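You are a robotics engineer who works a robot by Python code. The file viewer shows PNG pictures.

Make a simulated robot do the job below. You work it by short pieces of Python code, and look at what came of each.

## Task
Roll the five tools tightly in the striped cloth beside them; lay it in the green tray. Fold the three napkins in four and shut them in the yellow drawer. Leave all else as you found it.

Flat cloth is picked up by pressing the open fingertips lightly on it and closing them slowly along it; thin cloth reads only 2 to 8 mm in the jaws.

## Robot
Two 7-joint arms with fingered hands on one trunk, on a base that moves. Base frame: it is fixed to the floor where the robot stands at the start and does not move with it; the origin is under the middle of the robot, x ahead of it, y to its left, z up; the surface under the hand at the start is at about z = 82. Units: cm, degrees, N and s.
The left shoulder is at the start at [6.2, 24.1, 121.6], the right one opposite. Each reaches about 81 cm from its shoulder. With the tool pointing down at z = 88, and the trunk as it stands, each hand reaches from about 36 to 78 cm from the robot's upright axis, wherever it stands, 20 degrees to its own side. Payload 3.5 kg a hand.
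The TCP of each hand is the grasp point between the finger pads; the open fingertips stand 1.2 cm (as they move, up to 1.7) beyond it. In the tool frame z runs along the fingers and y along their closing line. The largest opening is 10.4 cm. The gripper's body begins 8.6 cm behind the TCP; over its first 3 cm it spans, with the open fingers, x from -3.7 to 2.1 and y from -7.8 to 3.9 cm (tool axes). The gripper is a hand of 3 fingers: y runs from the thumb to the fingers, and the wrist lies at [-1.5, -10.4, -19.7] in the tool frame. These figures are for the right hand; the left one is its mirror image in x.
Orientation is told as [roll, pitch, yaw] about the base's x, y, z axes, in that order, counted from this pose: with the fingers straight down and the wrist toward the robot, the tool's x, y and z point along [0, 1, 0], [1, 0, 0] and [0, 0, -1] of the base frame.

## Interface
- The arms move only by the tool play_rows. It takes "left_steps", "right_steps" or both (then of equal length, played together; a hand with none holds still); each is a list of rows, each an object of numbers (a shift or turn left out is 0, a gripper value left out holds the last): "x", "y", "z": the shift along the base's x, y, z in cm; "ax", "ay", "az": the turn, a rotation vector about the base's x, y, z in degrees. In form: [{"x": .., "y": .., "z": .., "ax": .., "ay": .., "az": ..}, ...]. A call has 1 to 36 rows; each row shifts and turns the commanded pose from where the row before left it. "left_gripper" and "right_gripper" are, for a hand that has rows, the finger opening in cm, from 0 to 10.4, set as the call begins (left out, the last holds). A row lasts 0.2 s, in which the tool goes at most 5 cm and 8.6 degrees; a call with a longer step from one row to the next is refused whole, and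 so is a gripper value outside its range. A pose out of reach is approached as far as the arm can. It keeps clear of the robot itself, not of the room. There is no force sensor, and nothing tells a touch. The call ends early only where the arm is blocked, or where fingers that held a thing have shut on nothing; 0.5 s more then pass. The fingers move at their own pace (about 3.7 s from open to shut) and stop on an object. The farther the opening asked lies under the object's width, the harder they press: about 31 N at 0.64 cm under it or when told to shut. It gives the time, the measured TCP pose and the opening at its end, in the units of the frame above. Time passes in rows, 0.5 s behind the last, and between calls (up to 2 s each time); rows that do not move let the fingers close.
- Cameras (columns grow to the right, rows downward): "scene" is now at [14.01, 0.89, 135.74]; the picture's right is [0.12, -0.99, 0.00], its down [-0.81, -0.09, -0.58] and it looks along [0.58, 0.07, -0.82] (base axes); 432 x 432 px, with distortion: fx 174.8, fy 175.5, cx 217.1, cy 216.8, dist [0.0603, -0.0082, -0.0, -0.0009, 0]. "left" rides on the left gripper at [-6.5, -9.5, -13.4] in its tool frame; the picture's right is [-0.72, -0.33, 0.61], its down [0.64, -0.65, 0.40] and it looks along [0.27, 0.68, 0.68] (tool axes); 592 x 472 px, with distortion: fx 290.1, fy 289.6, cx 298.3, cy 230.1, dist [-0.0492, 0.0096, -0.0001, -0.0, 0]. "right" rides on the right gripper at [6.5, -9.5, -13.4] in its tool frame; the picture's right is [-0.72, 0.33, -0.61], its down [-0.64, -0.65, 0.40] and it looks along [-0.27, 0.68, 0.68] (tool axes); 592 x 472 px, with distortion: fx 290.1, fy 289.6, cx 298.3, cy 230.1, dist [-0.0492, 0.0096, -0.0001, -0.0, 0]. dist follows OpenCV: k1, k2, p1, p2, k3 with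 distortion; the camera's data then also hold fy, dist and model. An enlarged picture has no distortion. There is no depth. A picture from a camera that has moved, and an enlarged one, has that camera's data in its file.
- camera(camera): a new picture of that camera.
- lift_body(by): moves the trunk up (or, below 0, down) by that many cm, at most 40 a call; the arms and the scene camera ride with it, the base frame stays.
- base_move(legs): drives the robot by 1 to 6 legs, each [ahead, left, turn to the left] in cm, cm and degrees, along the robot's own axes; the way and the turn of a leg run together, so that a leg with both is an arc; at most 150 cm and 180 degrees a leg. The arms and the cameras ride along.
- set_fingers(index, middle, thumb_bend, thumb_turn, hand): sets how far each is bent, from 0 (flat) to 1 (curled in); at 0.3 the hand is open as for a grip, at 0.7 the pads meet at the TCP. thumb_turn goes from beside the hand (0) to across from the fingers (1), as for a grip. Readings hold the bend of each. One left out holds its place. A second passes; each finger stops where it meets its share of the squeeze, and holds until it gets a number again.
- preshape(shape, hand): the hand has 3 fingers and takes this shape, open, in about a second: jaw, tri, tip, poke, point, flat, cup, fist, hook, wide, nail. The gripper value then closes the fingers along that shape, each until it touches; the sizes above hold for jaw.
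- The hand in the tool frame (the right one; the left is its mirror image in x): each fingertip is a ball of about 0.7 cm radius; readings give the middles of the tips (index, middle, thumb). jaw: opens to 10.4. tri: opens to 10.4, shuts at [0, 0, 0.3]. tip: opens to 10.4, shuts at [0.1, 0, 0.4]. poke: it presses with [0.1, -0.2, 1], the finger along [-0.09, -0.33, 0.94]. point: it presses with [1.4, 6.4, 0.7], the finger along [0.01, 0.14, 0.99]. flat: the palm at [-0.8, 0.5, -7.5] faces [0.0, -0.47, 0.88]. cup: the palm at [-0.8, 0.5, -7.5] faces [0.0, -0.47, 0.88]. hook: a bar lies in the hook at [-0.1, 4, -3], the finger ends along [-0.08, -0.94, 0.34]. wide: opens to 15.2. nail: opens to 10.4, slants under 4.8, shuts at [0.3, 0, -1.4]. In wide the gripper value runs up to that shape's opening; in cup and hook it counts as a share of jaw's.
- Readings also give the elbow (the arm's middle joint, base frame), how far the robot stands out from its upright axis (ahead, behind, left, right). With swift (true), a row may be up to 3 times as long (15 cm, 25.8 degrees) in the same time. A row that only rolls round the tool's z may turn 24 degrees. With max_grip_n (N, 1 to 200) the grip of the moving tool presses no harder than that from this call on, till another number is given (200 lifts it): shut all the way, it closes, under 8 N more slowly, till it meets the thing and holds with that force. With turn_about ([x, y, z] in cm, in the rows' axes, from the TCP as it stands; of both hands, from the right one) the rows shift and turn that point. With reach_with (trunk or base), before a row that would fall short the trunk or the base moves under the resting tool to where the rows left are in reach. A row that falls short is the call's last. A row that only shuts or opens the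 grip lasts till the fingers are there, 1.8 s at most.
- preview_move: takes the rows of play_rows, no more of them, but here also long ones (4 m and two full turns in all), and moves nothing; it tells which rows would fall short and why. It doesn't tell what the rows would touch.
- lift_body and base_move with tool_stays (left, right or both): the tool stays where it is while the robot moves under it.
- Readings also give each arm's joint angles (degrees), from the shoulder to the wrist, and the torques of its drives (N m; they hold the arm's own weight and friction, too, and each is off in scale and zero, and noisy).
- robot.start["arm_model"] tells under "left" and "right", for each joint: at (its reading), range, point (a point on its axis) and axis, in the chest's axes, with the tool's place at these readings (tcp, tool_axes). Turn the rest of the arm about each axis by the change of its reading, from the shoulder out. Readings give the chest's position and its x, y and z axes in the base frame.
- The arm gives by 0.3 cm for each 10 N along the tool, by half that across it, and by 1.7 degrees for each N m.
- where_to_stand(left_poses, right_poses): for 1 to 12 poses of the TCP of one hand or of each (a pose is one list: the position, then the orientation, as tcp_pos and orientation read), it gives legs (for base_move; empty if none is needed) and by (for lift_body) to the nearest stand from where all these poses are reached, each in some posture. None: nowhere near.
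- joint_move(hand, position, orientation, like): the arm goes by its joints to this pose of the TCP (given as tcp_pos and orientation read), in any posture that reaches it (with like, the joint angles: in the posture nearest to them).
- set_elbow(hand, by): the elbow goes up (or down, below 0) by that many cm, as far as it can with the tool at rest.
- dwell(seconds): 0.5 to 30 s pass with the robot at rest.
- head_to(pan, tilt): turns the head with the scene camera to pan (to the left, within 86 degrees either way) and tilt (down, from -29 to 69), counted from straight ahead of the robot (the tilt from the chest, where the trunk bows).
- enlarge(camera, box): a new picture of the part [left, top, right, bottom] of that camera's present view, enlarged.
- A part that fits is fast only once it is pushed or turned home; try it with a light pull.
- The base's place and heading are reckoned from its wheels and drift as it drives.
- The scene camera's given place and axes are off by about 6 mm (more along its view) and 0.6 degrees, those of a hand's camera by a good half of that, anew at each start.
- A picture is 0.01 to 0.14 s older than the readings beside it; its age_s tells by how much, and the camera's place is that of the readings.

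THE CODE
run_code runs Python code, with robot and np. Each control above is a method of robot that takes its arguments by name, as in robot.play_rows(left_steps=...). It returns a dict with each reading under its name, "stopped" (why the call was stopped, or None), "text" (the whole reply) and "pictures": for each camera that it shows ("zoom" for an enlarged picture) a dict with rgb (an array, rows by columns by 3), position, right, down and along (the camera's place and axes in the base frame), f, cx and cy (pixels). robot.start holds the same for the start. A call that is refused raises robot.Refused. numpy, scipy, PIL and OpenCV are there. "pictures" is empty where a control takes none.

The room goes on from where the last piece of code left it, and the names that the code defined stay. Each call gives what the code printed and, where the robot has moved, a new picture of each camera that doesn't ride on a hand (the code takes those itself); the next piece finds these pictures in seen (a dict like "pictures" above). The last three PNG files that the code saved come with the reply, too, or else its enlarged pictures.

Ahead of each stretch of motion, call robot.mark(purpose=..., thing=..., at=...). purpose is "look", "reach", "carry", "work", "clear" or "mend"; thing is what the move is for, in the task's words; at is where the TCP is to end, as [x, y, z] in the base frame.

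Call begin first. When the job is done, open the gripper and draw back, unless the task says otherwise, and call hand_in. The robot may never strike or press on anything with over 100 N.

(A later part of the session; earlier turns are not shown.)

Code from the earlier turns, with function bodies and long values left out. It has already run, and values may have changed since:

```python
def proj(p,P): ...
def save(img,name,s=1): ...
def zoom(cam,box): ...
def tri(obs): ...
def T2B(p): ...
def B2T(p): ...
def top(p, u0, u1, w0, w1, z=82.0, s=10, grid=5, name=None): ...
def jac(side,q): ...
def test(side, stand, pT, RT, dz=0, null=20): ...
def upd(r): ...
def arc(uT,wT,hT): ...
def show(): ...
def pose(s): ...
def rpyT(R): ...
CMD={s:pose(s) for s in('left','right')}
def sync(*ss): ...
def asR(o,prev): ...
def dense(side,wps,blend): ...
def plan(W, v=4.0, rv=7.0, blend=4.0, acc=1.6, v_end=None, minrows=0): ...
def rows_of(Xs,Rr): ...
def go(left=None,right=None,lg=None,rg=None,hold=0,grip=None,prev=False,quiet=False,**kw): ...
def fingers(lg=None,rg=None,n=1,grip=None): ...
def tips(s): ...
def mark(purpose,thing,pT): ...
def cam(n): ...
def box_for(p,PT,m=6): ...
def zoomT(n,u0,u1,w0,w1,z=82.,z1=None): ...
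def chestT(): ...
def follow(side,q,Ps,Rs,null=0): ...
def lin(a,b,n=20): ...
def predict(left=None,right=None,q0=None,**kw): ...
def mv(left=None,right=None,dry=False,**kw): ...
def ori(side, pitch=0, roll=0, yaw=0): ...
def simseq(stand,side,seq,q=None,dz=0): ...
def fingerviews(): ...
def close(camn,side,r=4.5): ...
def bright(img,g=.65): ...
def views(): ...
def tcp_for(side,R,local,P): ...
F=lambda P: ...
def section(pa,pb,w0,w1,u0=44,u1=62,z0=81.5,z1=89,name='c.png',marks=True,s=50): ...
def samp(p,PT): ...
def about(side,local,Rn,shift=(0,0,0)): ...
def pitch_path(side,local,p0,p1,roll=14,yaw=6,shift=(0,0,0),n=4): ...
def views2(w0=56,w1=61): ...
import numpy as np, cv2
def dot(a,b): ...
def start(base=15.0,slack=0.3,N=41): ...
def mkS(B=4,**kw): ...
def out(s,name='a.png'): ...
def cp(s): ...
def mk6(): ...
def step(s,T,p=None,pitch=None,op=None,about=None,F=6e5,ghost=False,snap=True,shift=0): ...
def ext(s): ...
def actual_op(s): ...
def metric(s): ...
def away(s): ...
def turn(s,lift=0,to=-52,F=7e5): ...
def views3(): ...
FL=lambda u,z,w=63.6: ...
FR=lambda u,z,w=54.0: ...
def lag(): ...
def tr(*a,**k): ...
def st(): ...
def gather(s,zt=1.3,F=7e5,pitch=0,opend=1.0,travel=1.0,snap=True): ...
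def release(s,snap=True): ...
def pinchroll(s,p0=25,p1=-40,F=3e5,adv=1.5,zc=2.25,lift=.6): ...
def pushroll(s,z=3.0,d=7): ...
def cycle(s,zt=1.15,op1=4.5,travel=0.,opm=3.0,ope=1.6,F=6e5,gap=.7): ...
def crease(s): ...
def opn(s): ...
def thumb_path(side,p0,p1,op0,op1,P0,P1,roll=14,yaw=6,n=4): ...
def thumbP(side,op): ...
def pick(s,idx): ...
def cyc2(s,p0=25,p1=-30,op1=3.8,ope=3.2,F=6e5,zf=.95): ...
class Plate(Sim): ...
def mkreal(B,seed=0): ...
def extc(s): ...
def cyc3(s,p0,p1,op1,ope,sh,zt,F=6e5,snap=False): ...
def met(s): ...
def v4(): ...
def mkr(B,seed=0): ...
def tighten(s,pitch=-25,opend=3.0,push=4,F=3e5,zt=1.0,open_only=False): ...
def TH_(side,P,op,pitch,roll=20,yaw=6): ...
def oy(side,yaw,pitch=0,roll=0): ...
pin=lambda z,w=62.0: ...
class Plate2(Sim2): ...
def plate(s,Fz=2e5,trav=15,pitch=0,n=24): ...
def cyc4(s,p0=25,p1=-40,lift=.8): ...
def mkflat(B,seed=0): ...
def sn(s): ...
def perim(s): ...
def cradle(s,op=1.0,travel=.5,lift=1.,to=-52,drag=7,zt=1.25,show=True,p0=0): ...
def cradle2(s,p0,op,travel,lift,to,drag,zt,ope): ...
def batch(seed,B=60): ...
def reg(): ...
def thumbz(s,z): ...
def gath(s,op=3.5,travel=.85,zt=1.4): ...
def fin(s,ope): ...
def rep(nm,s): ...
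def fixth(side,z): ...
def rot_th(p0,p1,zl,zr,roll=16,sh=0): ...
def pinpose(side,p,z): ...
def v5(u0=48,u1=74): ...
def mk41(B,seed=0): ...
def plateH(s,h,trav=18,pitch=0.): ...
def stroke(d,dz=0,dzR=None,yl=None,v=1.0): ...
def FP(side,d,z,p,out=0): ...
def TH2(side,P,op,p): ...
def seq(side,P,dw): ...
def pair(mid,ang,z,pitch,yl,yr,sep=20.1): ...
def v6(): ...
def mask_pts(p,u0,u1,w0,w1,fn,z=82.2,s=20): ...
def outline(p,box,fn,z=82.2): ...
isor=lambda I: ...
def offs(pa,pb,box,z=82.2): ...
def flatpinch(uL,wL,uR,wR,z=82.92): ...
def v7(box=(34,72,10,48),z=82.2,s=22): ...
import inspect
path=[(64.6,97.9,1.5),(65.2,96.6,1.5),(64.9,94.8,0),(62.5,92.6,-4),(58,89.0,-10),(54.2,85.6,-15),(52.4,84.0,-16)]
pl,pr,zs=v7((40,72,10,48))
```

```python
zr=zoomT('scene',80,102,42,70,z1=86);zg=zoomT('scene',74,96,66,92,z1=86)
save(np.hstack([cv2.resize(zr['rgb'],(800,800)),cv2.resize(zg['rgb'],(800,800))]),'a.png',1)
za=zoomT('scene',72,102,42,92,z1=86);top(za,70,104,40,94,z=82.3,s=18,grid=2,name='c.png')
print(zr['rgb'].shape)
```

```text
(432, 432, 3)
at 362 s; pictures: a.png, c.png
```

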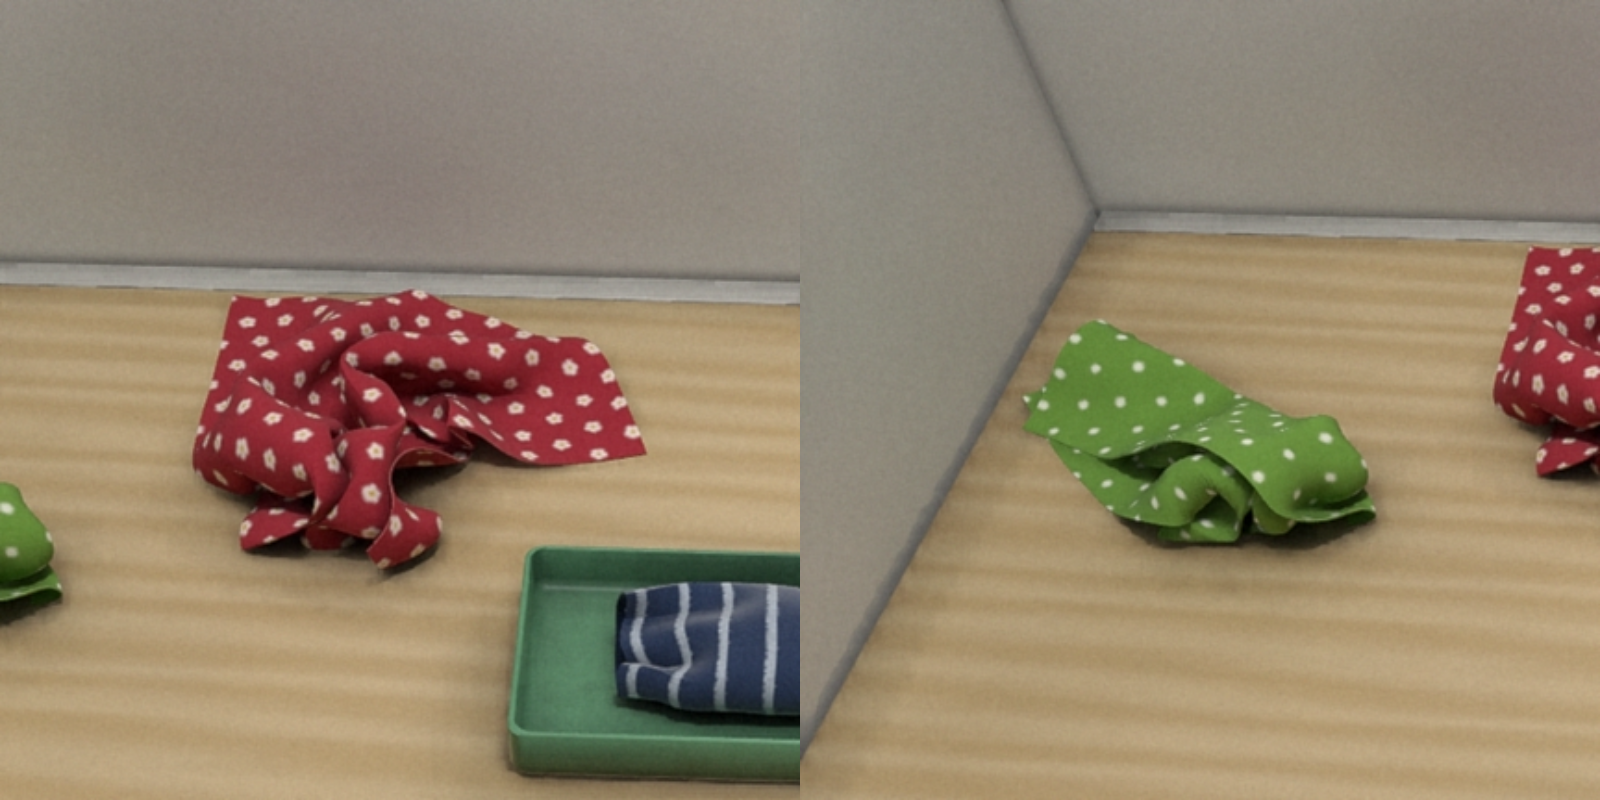

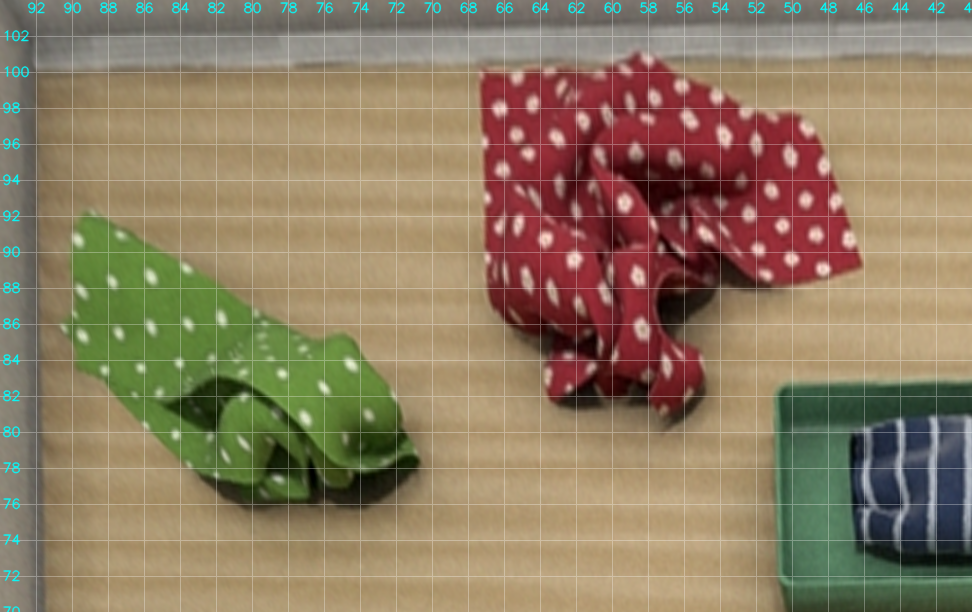

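```python
p=cam('scene')
c_=proj(p,T2B(np.array([[84,59,83.5],[80,77,83.5]])));print(c_)
z1=zoom('scene',[int(c_[0,0]-16),int(c_[0,1]-18),int(c_[0,0]+16),int(c_[0,1]+14)]);z2=zoom('scene',[int(c_[1,0]-22),int(c_[1,1]-26),int(c_[1,0]+22),int(c_[1,1]+18)])
save(np.hstack([cv2.resize(bright(z1['rgb'],.8),(864,864),interpolation=cv2.INTER_CUBIC),cv2.resize(bright(z2['rgb'],.8),(864,864),interpolation=cv2.INTER_CUBIC)]),'a.png',1)
```

```text
[[189.31244443 171.07345576]
 [146.46355045 175.24488747]]
at 362 s; pictures: a.png
```

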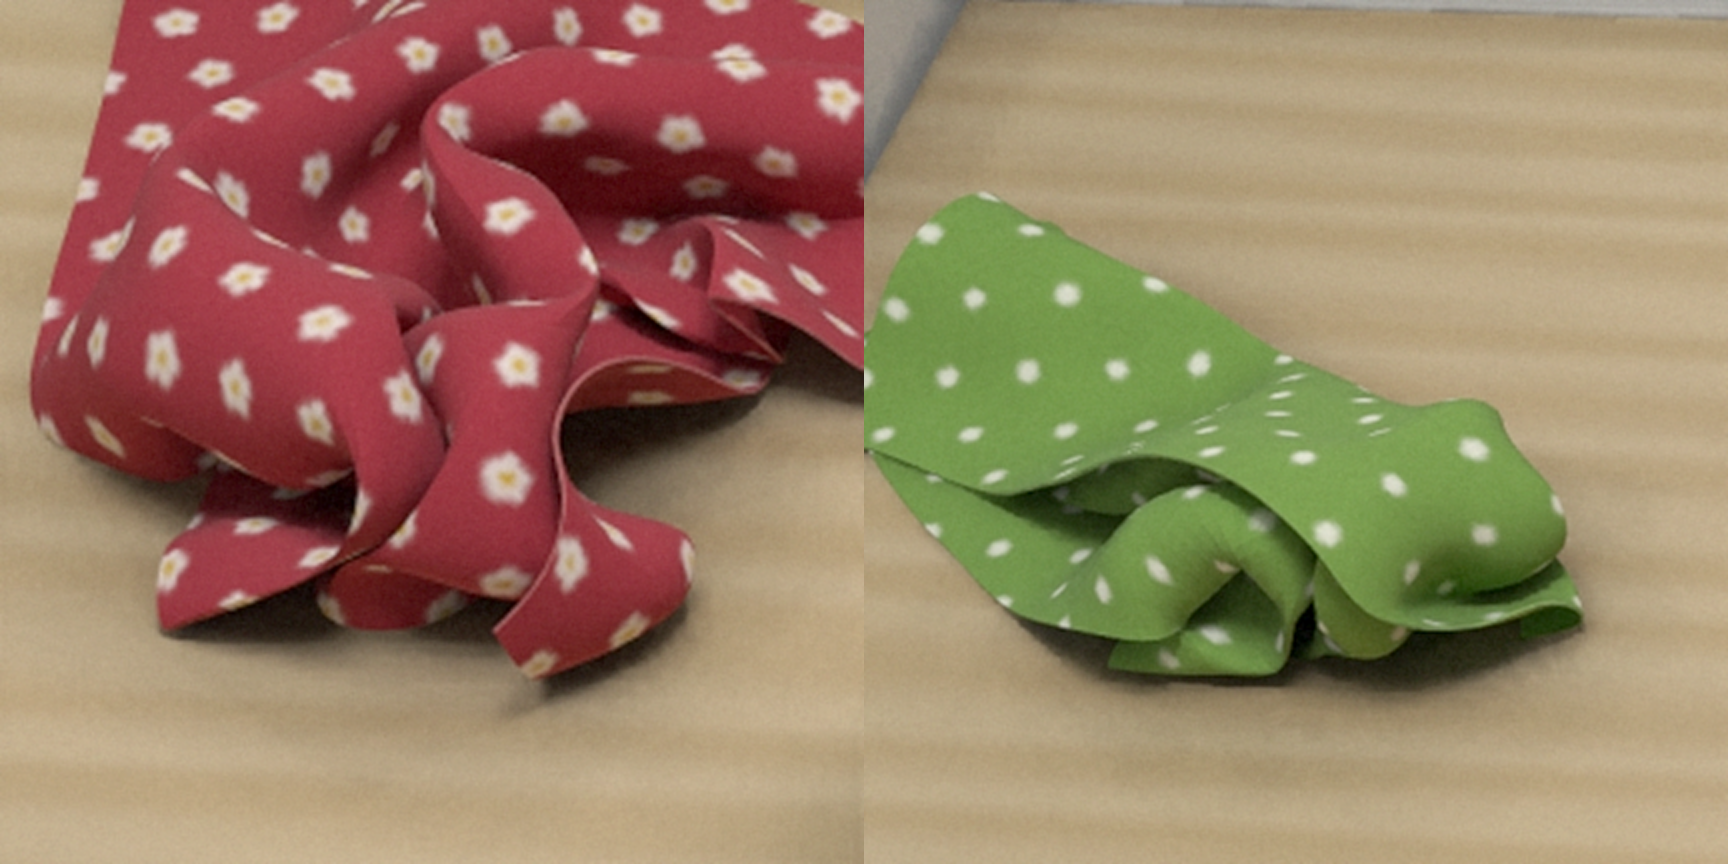

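```python
for stand in [(8.7,43.1,-3.6),(11,42,10),(12,40,20)]:
    print(stand)
    h=stand[2]
    simseq(stand,'left',[((55,45,95),oy('left',0)),((75,62,95),oy('left',h,-10)),((82,63,84),oy('left',h,-10)),((68,70,110),oy('left',h,-10)),((42,70,84),oy('left',0,-15))])
    simseq(stand,'right',[((55,25,95),oy('right',0)),((75,52,95),oy('right',h+10,-10)),((81,57,84),oy('right',h+10,-10)),((68,46,110),oy('right',h,-10)),((42,46,84),oy('right',10,-15))])
```

```text
(8.7, 43.1, -3.6)
   l [55 45 95] [  55.   17.  -60.  117.   18. -109.   69.] err 0.0 elbT [ 40.  71. 103.] elb robot [ 29.  30. 103.] wrist robot [ 36.   6. 115.]
   l [75 62 95] [ 60.  35. -50.  87.  29. -66.  41.] err 0.0 elbT [ 39.  81. 108.] elb robot [ 28.  40. 108.] wrist robot [ 51.  25. 113.]
   l [82 63 84] [ 63.  20. -53.  46.  31. -39.  28.] err 0.0 elbT [ 42.  73. 107.] elb robot [ 31.  32. 107.] wrist robot [ 58.  26. 102.]
   l [ 68  70 110] [ 68.  53. -40. 108.  50. -83.  38.] err 0.0 elbT [ 36.  89. 114.] elb robot [ 24.  47. 114.] wrist robot [ 44.  32. 128.]
   l [42 70 84] [  2.  77. -58. 143. -28. -66.  98.] err 1.1 elbT [ 19.  96. 112.] elb robot [  7.  53. 112.] wrist robot [ 16.  29. 100.]
   r [55 25 95] [ 56.  40. -57. 124.  32. -93.  61.] err 0.0 elbT [ 32.  -0. 107.] elb robot [ 26. -42. 107.] wrist robot [ 37. -17. 115.]
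   r [75 52 95] [ 79. -23. -65.  29.  21. -55.  49.] err 0.0 elbT [ 40.  31. 114.] elb robot [ 32. -10. 114.] wrist robot [ 52.   9. 113.]
   r [81 57 84] [  79.  -20. -143.   17.   76.  -31.   73.] err 18.7 elbT [ 40.  29. 111.] elb robot [ 32. -12. 111.] wrist robot [54.  0. 99.]
   r [ 68  46 110] [  99.  -23.  -96.    2.  124. -109.  -93.] err 54.9 elbT [ 41.  31. 122.] elb robot [ 33. -10. 122.] wrist robot [ 59.  -0. 124.]
   r [42 46 84] [ 114.  -23. -147.  121.   37.  -78. -172.] err 62.7 elbT [ 41.  30. 127.] elb robot [ 33. -11. 127.] wrist robot [ 23.  -3. 102.]
(11, 42, 10)
   l [55 45 95] [  57.    5.  -66.  110.   18. -105.   63.] err 0.0 elbT [ 37.  71. 103.] elb robot [ 30.  24. 103.] wrist robot [ 34.  -1. 115.]
   l [75 62 95] [ 66.  14. -57.  75.  19. -72.  50.] err 0.0 elbT [ 38.  76. 108.] elb robot [ 33.  29. 108.] wrist robot [ 53.  10. 113.]
   l [82 63 84] [ 75. -12. -66.   4.  31. -27.  37.] err 0.7 elbT [ 41.  63. 112.] elb robot [ 34.  15. 112.] wrist robot [ 59.  10. 102.]
   l [ 68  70 110] [ 170.  147.   97.    2.  163. -115. -172.] err 124.7 elbT [ 3. 79. 96.] elb robot [-1. 38. 96.] wrist robot [-8. 55. 74.]
   l [42 70 84] [ 170.  147.  106.    2.  164. -115. -172.] err 89.9 elbT [ 4. 79. 96.] elb robot [-1. 38. 96.] wrist robot [-8. 55. 74.]
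   r [55 25 95] [ 45.  60. -51. 142.  33. -95.  75.] err 0.0 elbT [ 38.  -3. 109.] elb robot [ 18. -49. 109.] wrist robot [ 30. -24. 115.]
   r [75 52 95] [ 69.   9. -63.  74.  23. -68.  48.] err 0.0 elbT [ 49.  22. 109.] elb robot [ 34. -26. 109.] wrist robot [ 52.  -5. 113.]
   r [81 57 84] [ 75. -14. -99.  17.  49. -29.  50.] err 2.5 elbT [ 46.  34. 111.] elb robot [ 33. -14. 111.] wrist robot [ 56.  -2. 101.]
   r [ 68  46 110] [107.  25. -91. 102.  54. -82.  81.] err 0.0 elbT [ 51.  14. 127.] elb robot [ 34. -34. 127.] wrist robot [ 43.  -7. 128.]
   r [42 46 84] [  73.    4. -125.  126.   10. -114.  130.] err 0.0 elbT [ 48.  24. 108.] elb robot [ 33. -24. 108.] wrist robot [ 16.  -3. 100.]
(12, 40, 20)
   l [55 45 95] [  59.   -1.  -69.  105.   20. -100.   59.] err 0.0 elbT [ 34.  70. 104.] elb robot [ 31.  21. 104.] wrist robot [ 33.  -5. 115.]
   l [75 62 95] [ 70.  -1. -60.  60.  15. -71.  54.] err 0.0 elbT [ 37.  71. 110.] elb robot [ 34.  21. 110.] wrist robot [ 53.   1. 113.]
   l [82 63 84] [ 74. -21. -94.   5.  41. -31.  58.] err 4.2 elbT [ 38.  61. 111.] elb robot [ 31.  11. 111.] wrist robot [ 56.   1. 101.]
   l [ 68  70 110] [ 112.   25. -100.   89.   59.  -68.   73.] err 2.5 elbT [ 32.  84. 129.] elb robot [ 34.  34. 129.] wrist robot [ 49.  11. 128.]
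   l [42 70 84] [  77.   59. -124.  134.  -16.  -59.   99.] err 0.0 elbT [ 16.  93. 114.] elb robot [ 22.  49. 114.] wrist robot [ 25.  25. 100.]
   r [55 25 95] [ 37.  73. -47. 144.  32. -95.  88.] err 5.3 elbT [ 42.  -5. 113.] elb robot [ 13. -52. 113.] wrist robot [ 28. -28. 113.]
   r [75 52 95] [ 65.  24. -59.  88.  28. -68.  44.] err 2.1 elbT [ 53.  19. 108.] elb robot [ 31. -34. 108.] wrist robot [ 50. -14. 113.]
   r [81 57 84] [ 66.   5. -62.  41.  27. -40.  35.] err 0.0 elbT [ 51.  29. 107.] elb robot [ 33. -24. 107.] wrist robot [ 57. -11. 102.]
   r [ 68  46 110] [  74.   30.  -50.  114.   35. -102.   56.] err 0.0 elbT [ 55.  16. 113.] elb robot [ 32. -37. 113.] wrist robot [ 41. -15. 128.]
   r [42 46 84] [  30.   18.  -90.  128.  -32. -115.   86.] err 1.0 elbT [39. 17. 94.] elb robot [ 18. -31.  94.] wrist robot [ 15.  -3. 100.]
at 362 s; pictures: none, as the robot has not moved
```

```python
mark('clear','orange napkin',(53,22,93))
fingers(lg=2.2,rg=2.2,n=5)
mv([((51.6,38.2,86.2),None),((51,43,92),ori('left',-10,1,6)),((52,50,97),ori('left',-10,0,0))],[((51.6,19.1,86.2),None),((52.5,20,90.5),oy('right',20,-8,1)),((55,23,93),oy('right',45,-3,1))],v=2.2,acc=.6,lg=4.1,rg=4.1)
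pl,pr,zs=v7((46,72,10,48))
```

```text
t 366.8 stop None | base [ 8.7 43.1] -3.6 out [53.0, 24.0, 42.0, 55.0] chest [ 13.1  42.6 121.7]
  left [51.97 49.99 97.02] [ -0.1 -10.   -0.2] w 4.0 [0.54, 0.55, 0.55, 1.0] elb [ 38.  77. 103.] q [  52.   27.  -63.  136.   10. -112.   71.]
  right [54.97 23.09 93.02] [ 1.2 -3.  44.8] w 4.19 [0.54, 0.54, 0.54, 1.0] elb [ 29.  -6. 112.] q [ 64.  57. -68. 115.  68. -52.   8.]
at 367 s; pictures: scene, c.png, a.png
```

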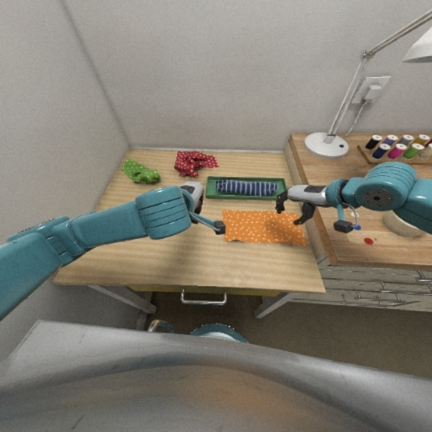

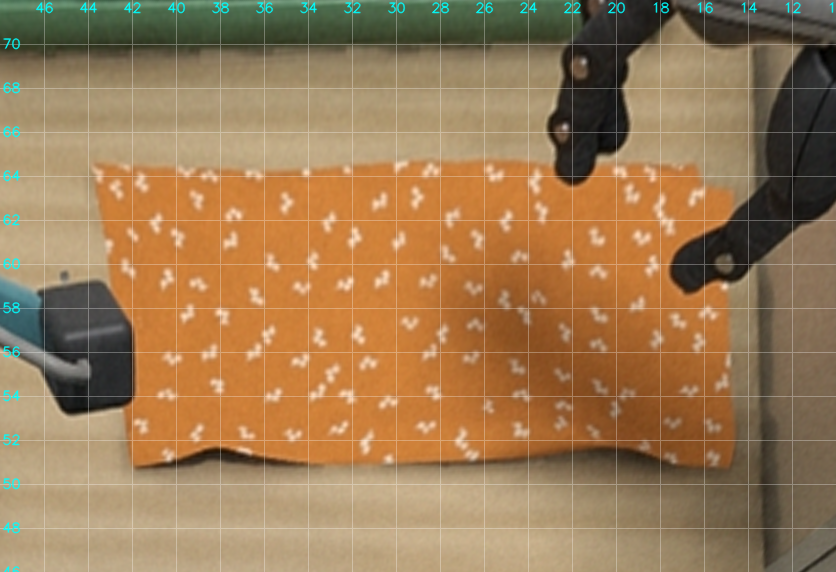

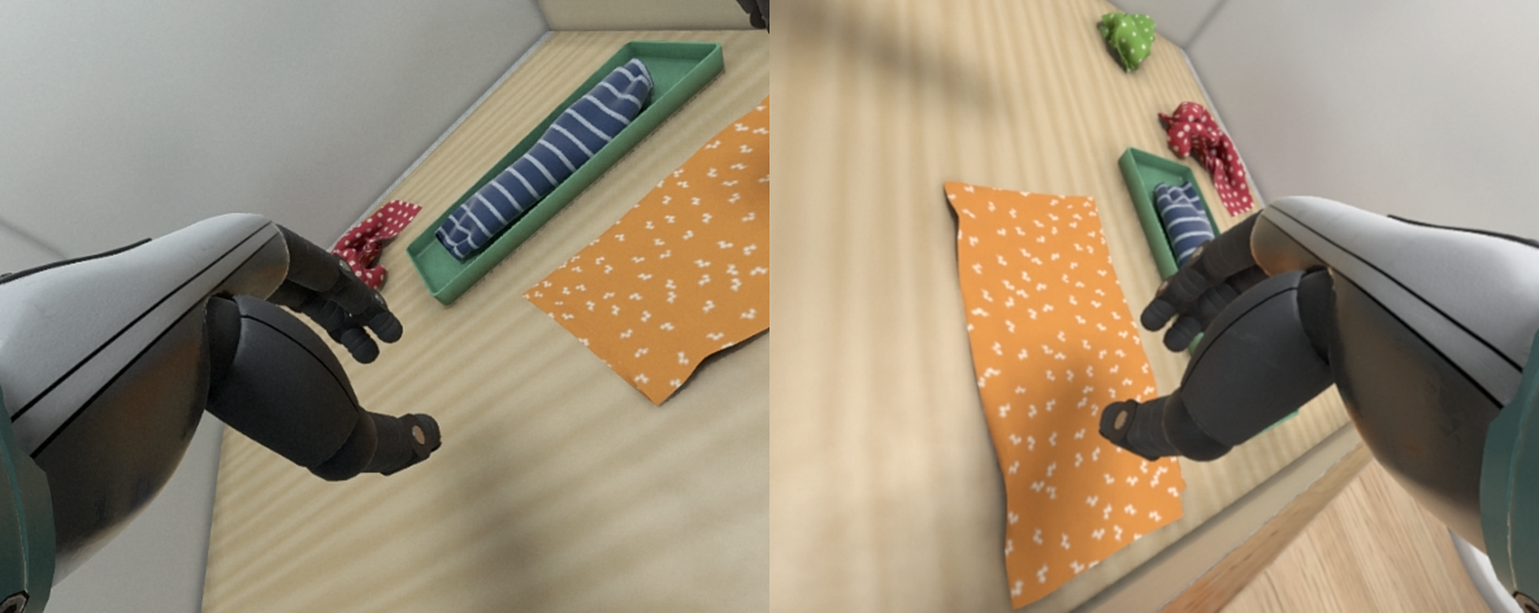

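```python
R2=oy('right',91,-.3,1)
seq=[((57.3,27.5,88),oy('right',82,-.5,1)),((57.9,28.7,84.6),R2),((57.9,28.7,83.0),R2)]
mv(right=seq,dry=True,v=2)
mark('reach','orange napkin',(57.9,28.7,83))
tr(None,seq,v=2,acc=.5,quiet=True);st();print(tips('right').round(2))
pl,pr,zs=v7((46,72,10,48))
```

```text
right q [ 65.  31. -73.  73.  98. -63. -65.] elb end [ 36.   4. 108.] max w 3.9 min z 107.7 err 0.0
10 rows: every row is in reach
right fingertips at the last pose, as now bent (base frame): [[65.0, -6.7, 82.6], [66.4, -7.7, 82.6], [62.3, -11.8, 82.7]]
4.0 4.22 [0.03, 0.21] [[54.78, 97.13], [54.7, 97.07], [49.34, 96.29]] [[57.26, 82.9], [59.01, 82.91], [57.97, 82.92]] None
[[57.26 31.61 82.9 ]
 [59.01 31.63 82.91]
 [57.97 25.9  82.92]]
at 370 s; pictures: scene, c.png, a.png
```

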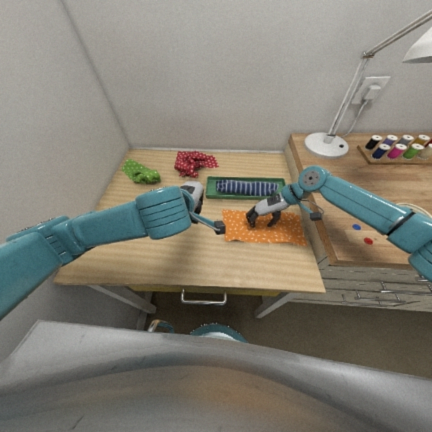

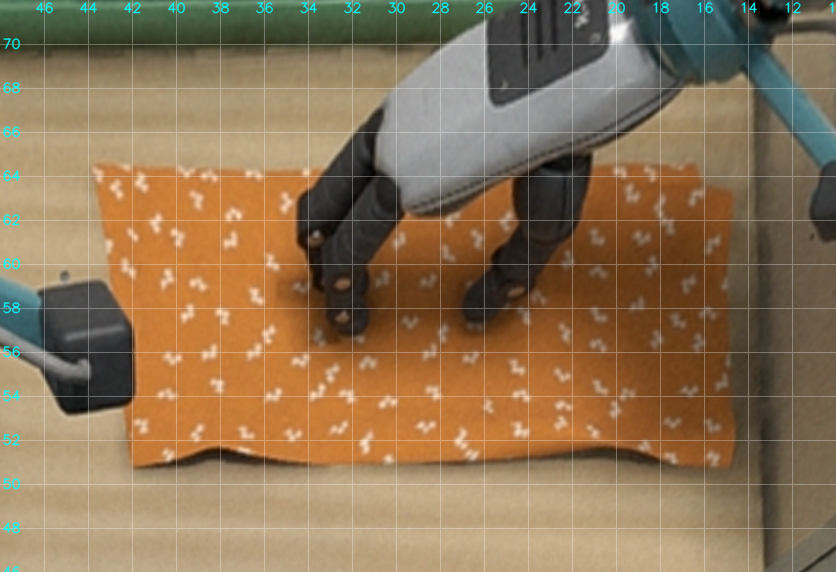

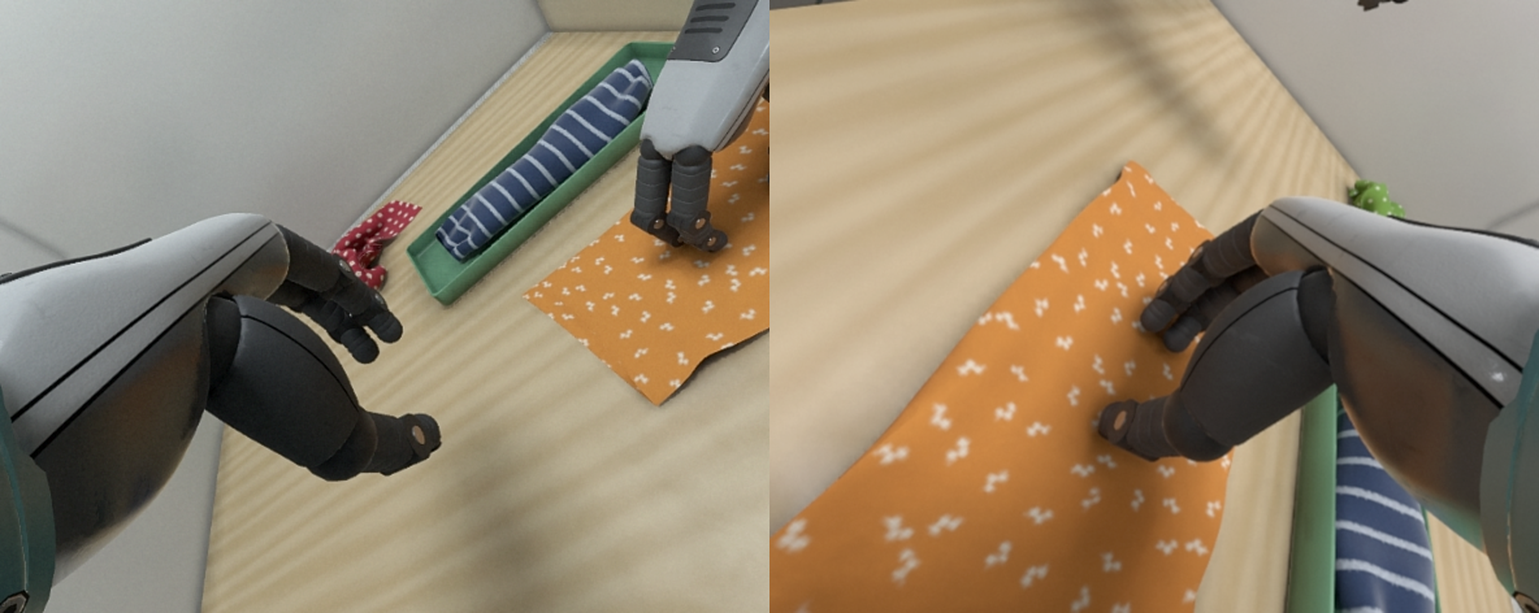

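```python
mark('work','orange napkin',(57.9,28.7,83))
upd(robot.play_rows(right_steps=[{'z':-.08}]+[{'x':0.}]*10,right_gripper=0,max_grip_n=7));CMD['right']=(CMD['right'][0]+[0,0,-.08],CMD['right'][1]);st()
pl,pr,zs=v7((46,72,10,48))
```

```text
4.0 0.0 [0.04, 0.42] [[54.76, 97.14], [54.69, 97.08], [49.33, 96.3]] [[57.27, 82.9], [59.0, 82.77], [57.92, 82.96]] None
at 374 s; pictures: scene, c.png, a.png
```

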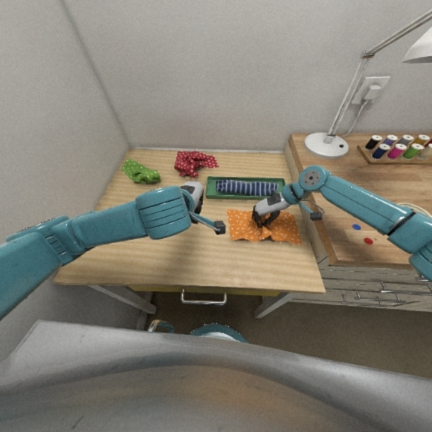

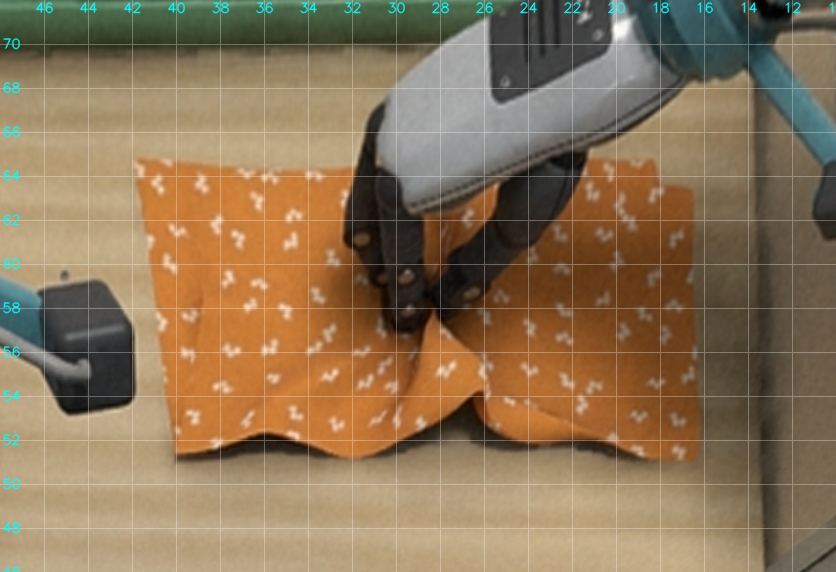

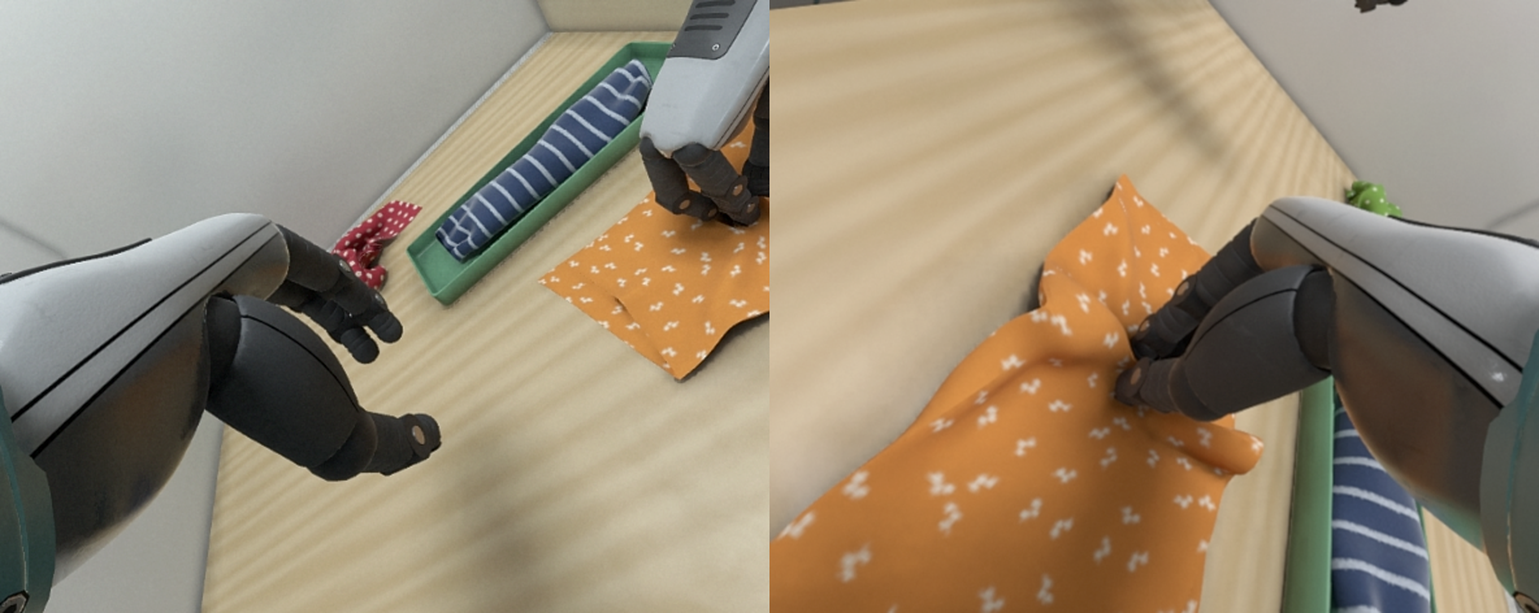

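```python
mark('work','orange napkin',(57.5,28.7,90))
mv(right=[((57.6,28.7,89.5),None)],v=1.2,acc=.4,grip=12,rg=0)
pl,pr,zs=v7((46,72,10,48));save(zs['rgb'],'b.png',2)
```

```text
t 376.0 stop None | base [ 8.7 43.1] -3.6 out [57.0, 24.0, 42.0, 46.0] chest [ 13.   42.6 121.8]
  left [51.96 49.97 97.03] [ -0.2 -10.   -0.2] w 4.0 [0.54, 0.55, 0.55, 1.0] elb [ 38.  77. 103.] q [  52.   27.  -63.  136.   10. -112.   72.]
  right [57.54 28.8  89.55] [ 0.9 -0.4 90.9] w 0.0 [0.71, 0.71, 0.7, 1.0] elb [ 37.   2. 110.] q [ 70.  35. -72.  82.  99. -67. -57.]
at 376 s; pictures: scene, c.png, a.png, b.png
```

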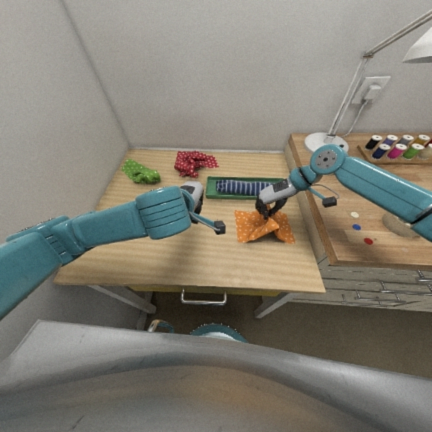

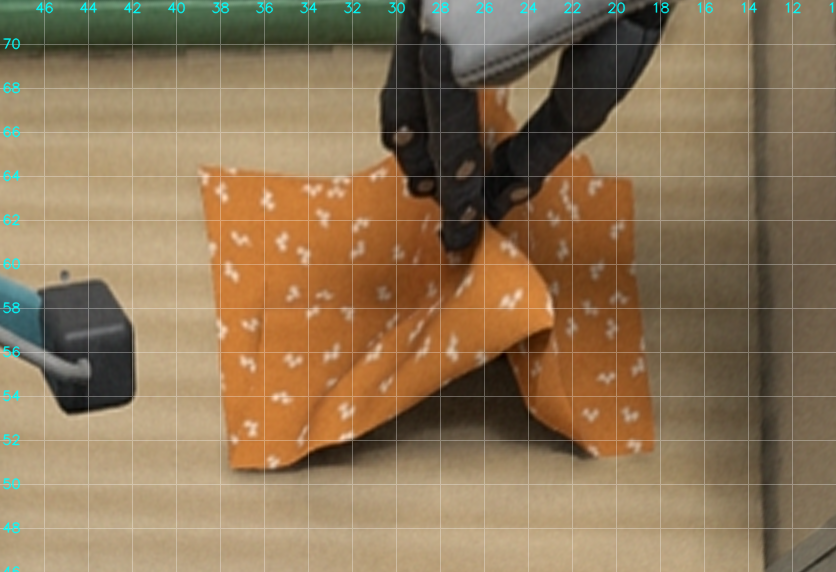

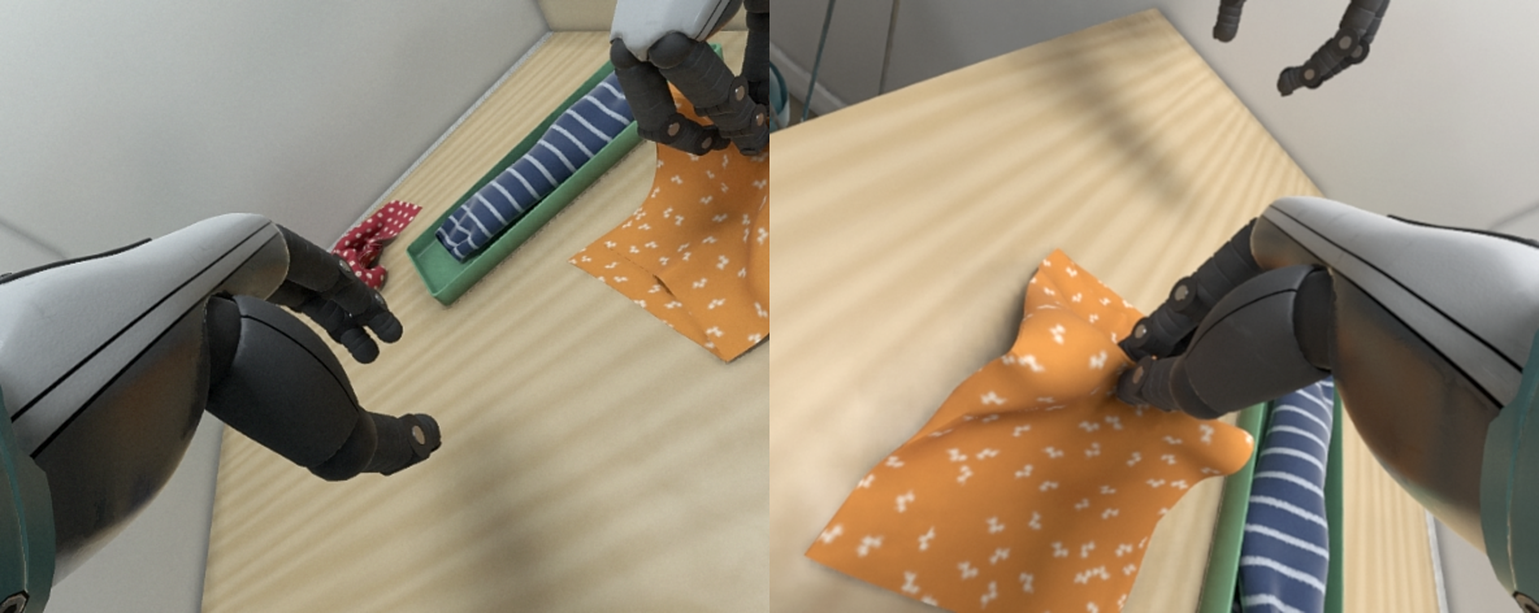

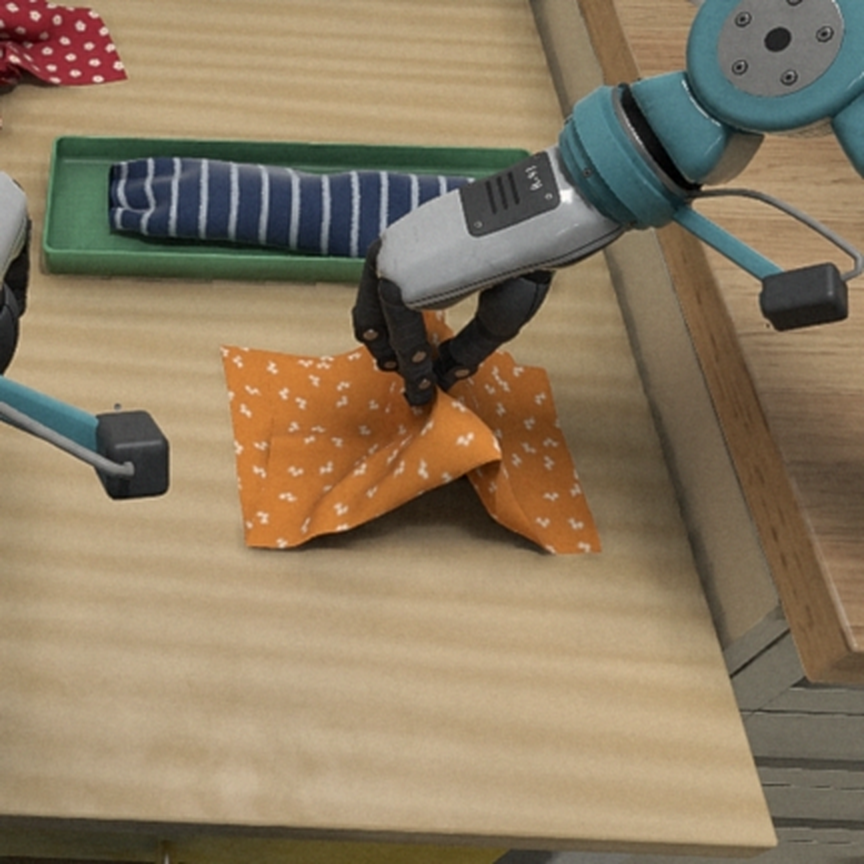

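```python
seq=[((57.3,28.7,95.5),None),((56,27.5,98.3),oy('right',75,0,1)),((53.5,24.5,98.5),oy('right',35,0,1)),((52.5,23,98.3),oy('right',3,0,1))]
mv(right=seq,dry=True,v=1.5)
mark('work','orange napkin',(52.5,23,98.3))
mv(right=seq,v=1.5,acc=.4,rv=7)
pl=cam('left');pr=cam('right');zs=zoomT('scene',42,62,12,34,z1=98)
save(np.hstack([bright(pl['rgb'],.85),bright(pr['rgb'],.85)]),'a.png',1.3);save(zs['rgb'],'b.png',2)
```

```text
right q [ 74.  53. -72. 132.  45. -84.  69.] elb end [ 31.  -5. 114.] max w 2.2 min z 110.5 err 0.0
18 rows: every row is in reach
right fingertips at the last pose, as now bent (base frame): [[56.7, -10.2, 98.0], [55.8, -11.9, 97.9], [55.4, -10.4, 97.9]]
t 380.4 stop None | base [ 8.7 43.1] -3.6 out [49.0, 24.0, 43.0, 53.0] chest [ 13.   42.6 121.8]
  left [51.96 49.96 97.02] [-0.2 -9.9 -0.2] w 4.0 [0.54, 0.55, 0.55, 1.0] elb [ 38.  77. 103.] q [  52.   27.  -63.  135.   10. -112.   72.]
  right [52.48 23.07 98.31] [ 0.9 -0.1  3. ] w 0.0 [0.7, 0.71, 0.7, 1.0] elb [ 31.  -5. 114.] q [ 73.  53. -71. 132.  45. -85.  69.]
at 381 s; pictures: scene, a.png, b.png
```

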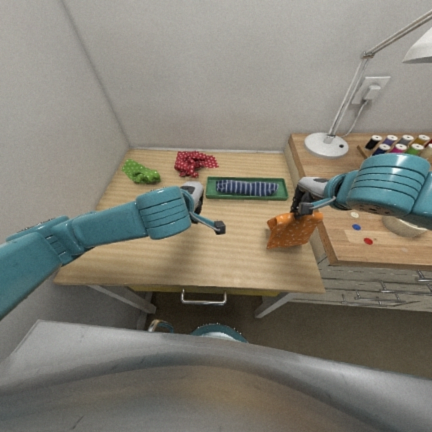

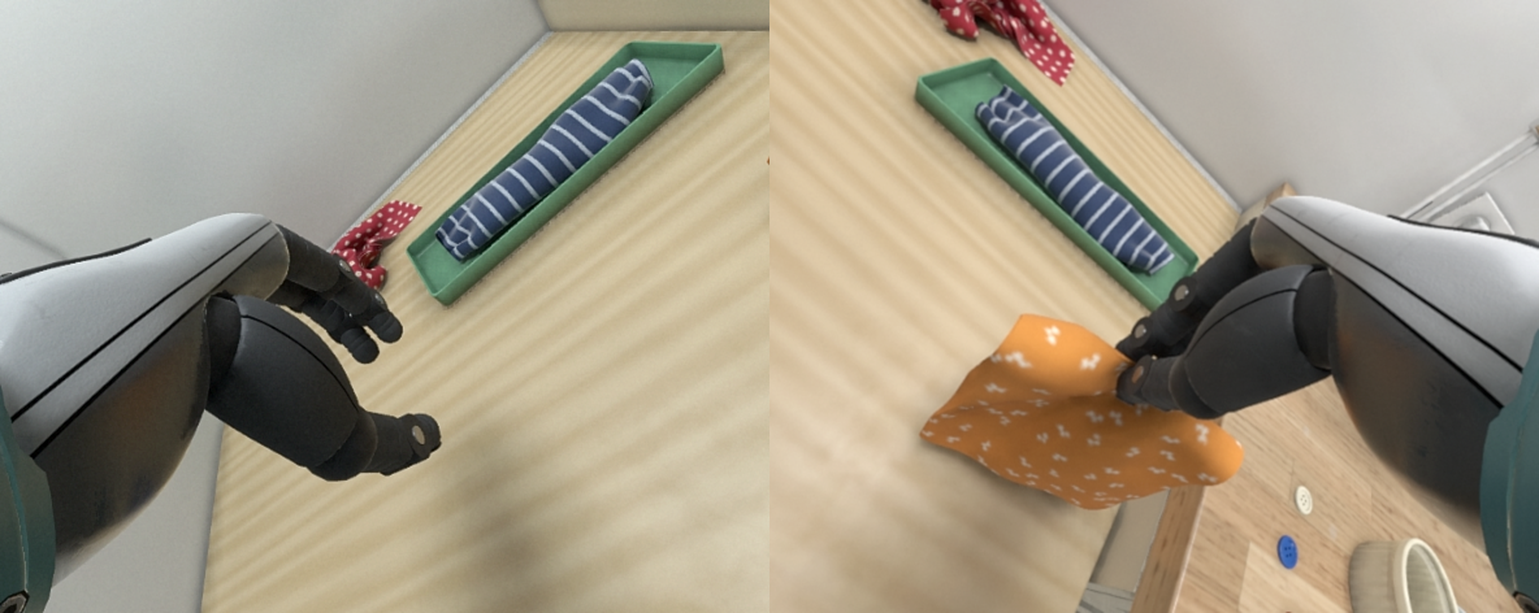

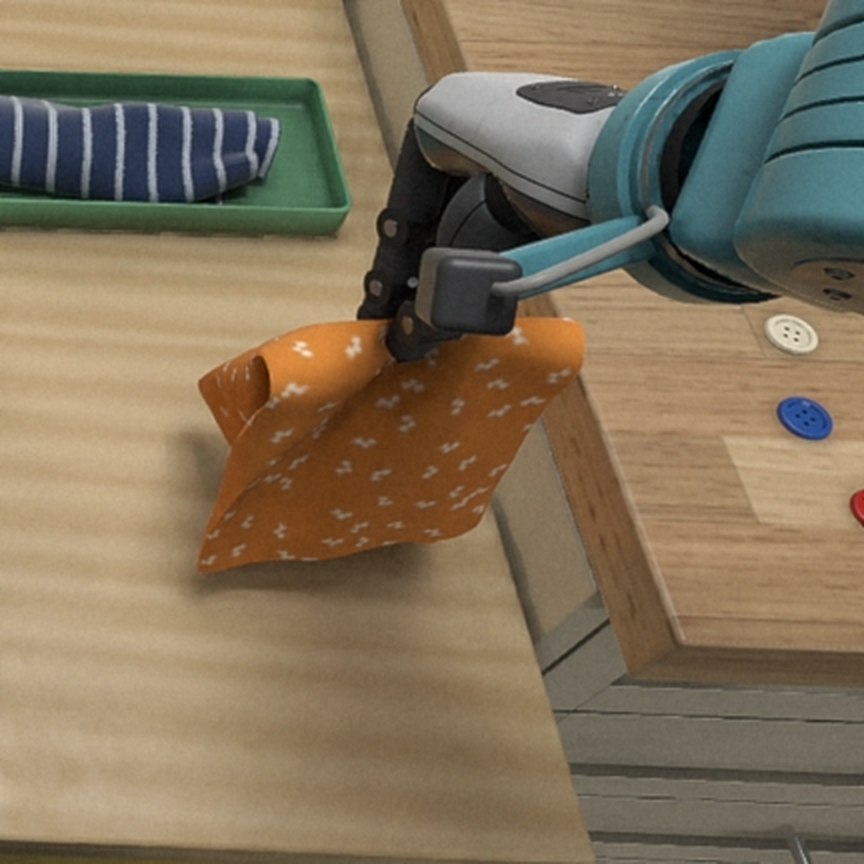

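```python
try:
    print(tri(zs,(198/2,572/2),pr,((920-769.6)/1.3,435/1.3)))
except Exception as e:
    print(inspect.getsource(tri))
path=[(55.2,98.2,0),(55.5,97.0,0),(52,95.8,-3),(48.5,92.8,-6),(44,88.5,-10),(41,85.6,-12),(39.4,84.2,-12)]
seq=[((u,22.5,z),oy('right',3,p,1)) for u,z,p in path]
mv(right=seq,dry=True,v=1.3)
```

```text
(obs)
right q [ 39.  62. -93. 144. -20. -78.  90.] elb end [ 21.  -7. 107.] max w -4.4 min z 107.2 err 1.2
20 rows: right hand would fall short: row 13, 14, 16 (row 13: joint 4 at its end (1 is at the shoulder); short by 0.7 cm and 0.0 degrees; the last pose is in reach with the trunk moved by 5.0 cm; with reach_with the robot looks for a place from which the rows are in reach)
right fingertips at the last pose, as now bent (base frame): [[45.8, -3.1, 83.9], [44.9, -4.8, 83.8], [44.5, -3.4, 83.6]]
at 381 s; pictures: scene
```

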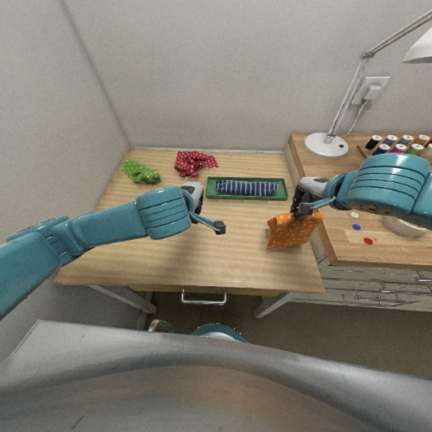

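```python
X,res=tri([(zs,198/2,572/2),(pr,(920-769.6)/1.3,435/1.3)]);print(B2T(X).round(1),res)
path=[(55.2,98.2,1),(55.7,97.0,2),(52.2,95.8,2),(48.7,92.8,2),(44.2,88.5,0),(41.2,85.6,-3),(39.8,84.2,-6)]
seq=[((u,22.3,z),oy('right',3,p,1)) for u,z,p in path]
r=mv(right=seq,dry=True,v=1.3)
if 'every row' in r['text']:
    mark('work','orange napkin',(39.8,22.3,84.2))
    mv(right=seq,v=1.3,acc=.4)
    pl,pr,zs=v7((34,62,10,40))
```

```text
[47.8 28.7 84.3] [0.04 0.04]
right q [ 43.  62. -90. 144.  -7. -78.  87.] elb end [ 22.  -7. 108.] max w -4.3 min z 107.9 err 0.2
20 rows: every row is in reach
right fingertips at the last pose, as now bent (base frame): [[46.0, -3.5, 83.9], [45.1, -5.2, 83.8], [44.6, -3.8, 83.7]]
t 385.3 stop None | base [ 8.7 43.1] -3.6 out [48.0, 24.0, 43.0, 55.0] chest [ 13.   42.6 121.9]
  left [51.97 49.97 97.02] [ -0.2 -10.   -0.2] w 4.0 [0.54, 0.55, 0.55, 1.0] elb [ 38.  77. 103.] q [  52.   27.  -63.  135.   10. -111.   72.]
  right [41.25 22.39 85.36] [ 0.9 -3.5  3.2] w 0.0 [0.7, 0.71, 0.7, 1.0] elb [ 23.  -7. 108.] q [ 46.  61. -86. 144.   3. -78.  83.]
at 385 s; pictures: scene, c.png, a.png
```

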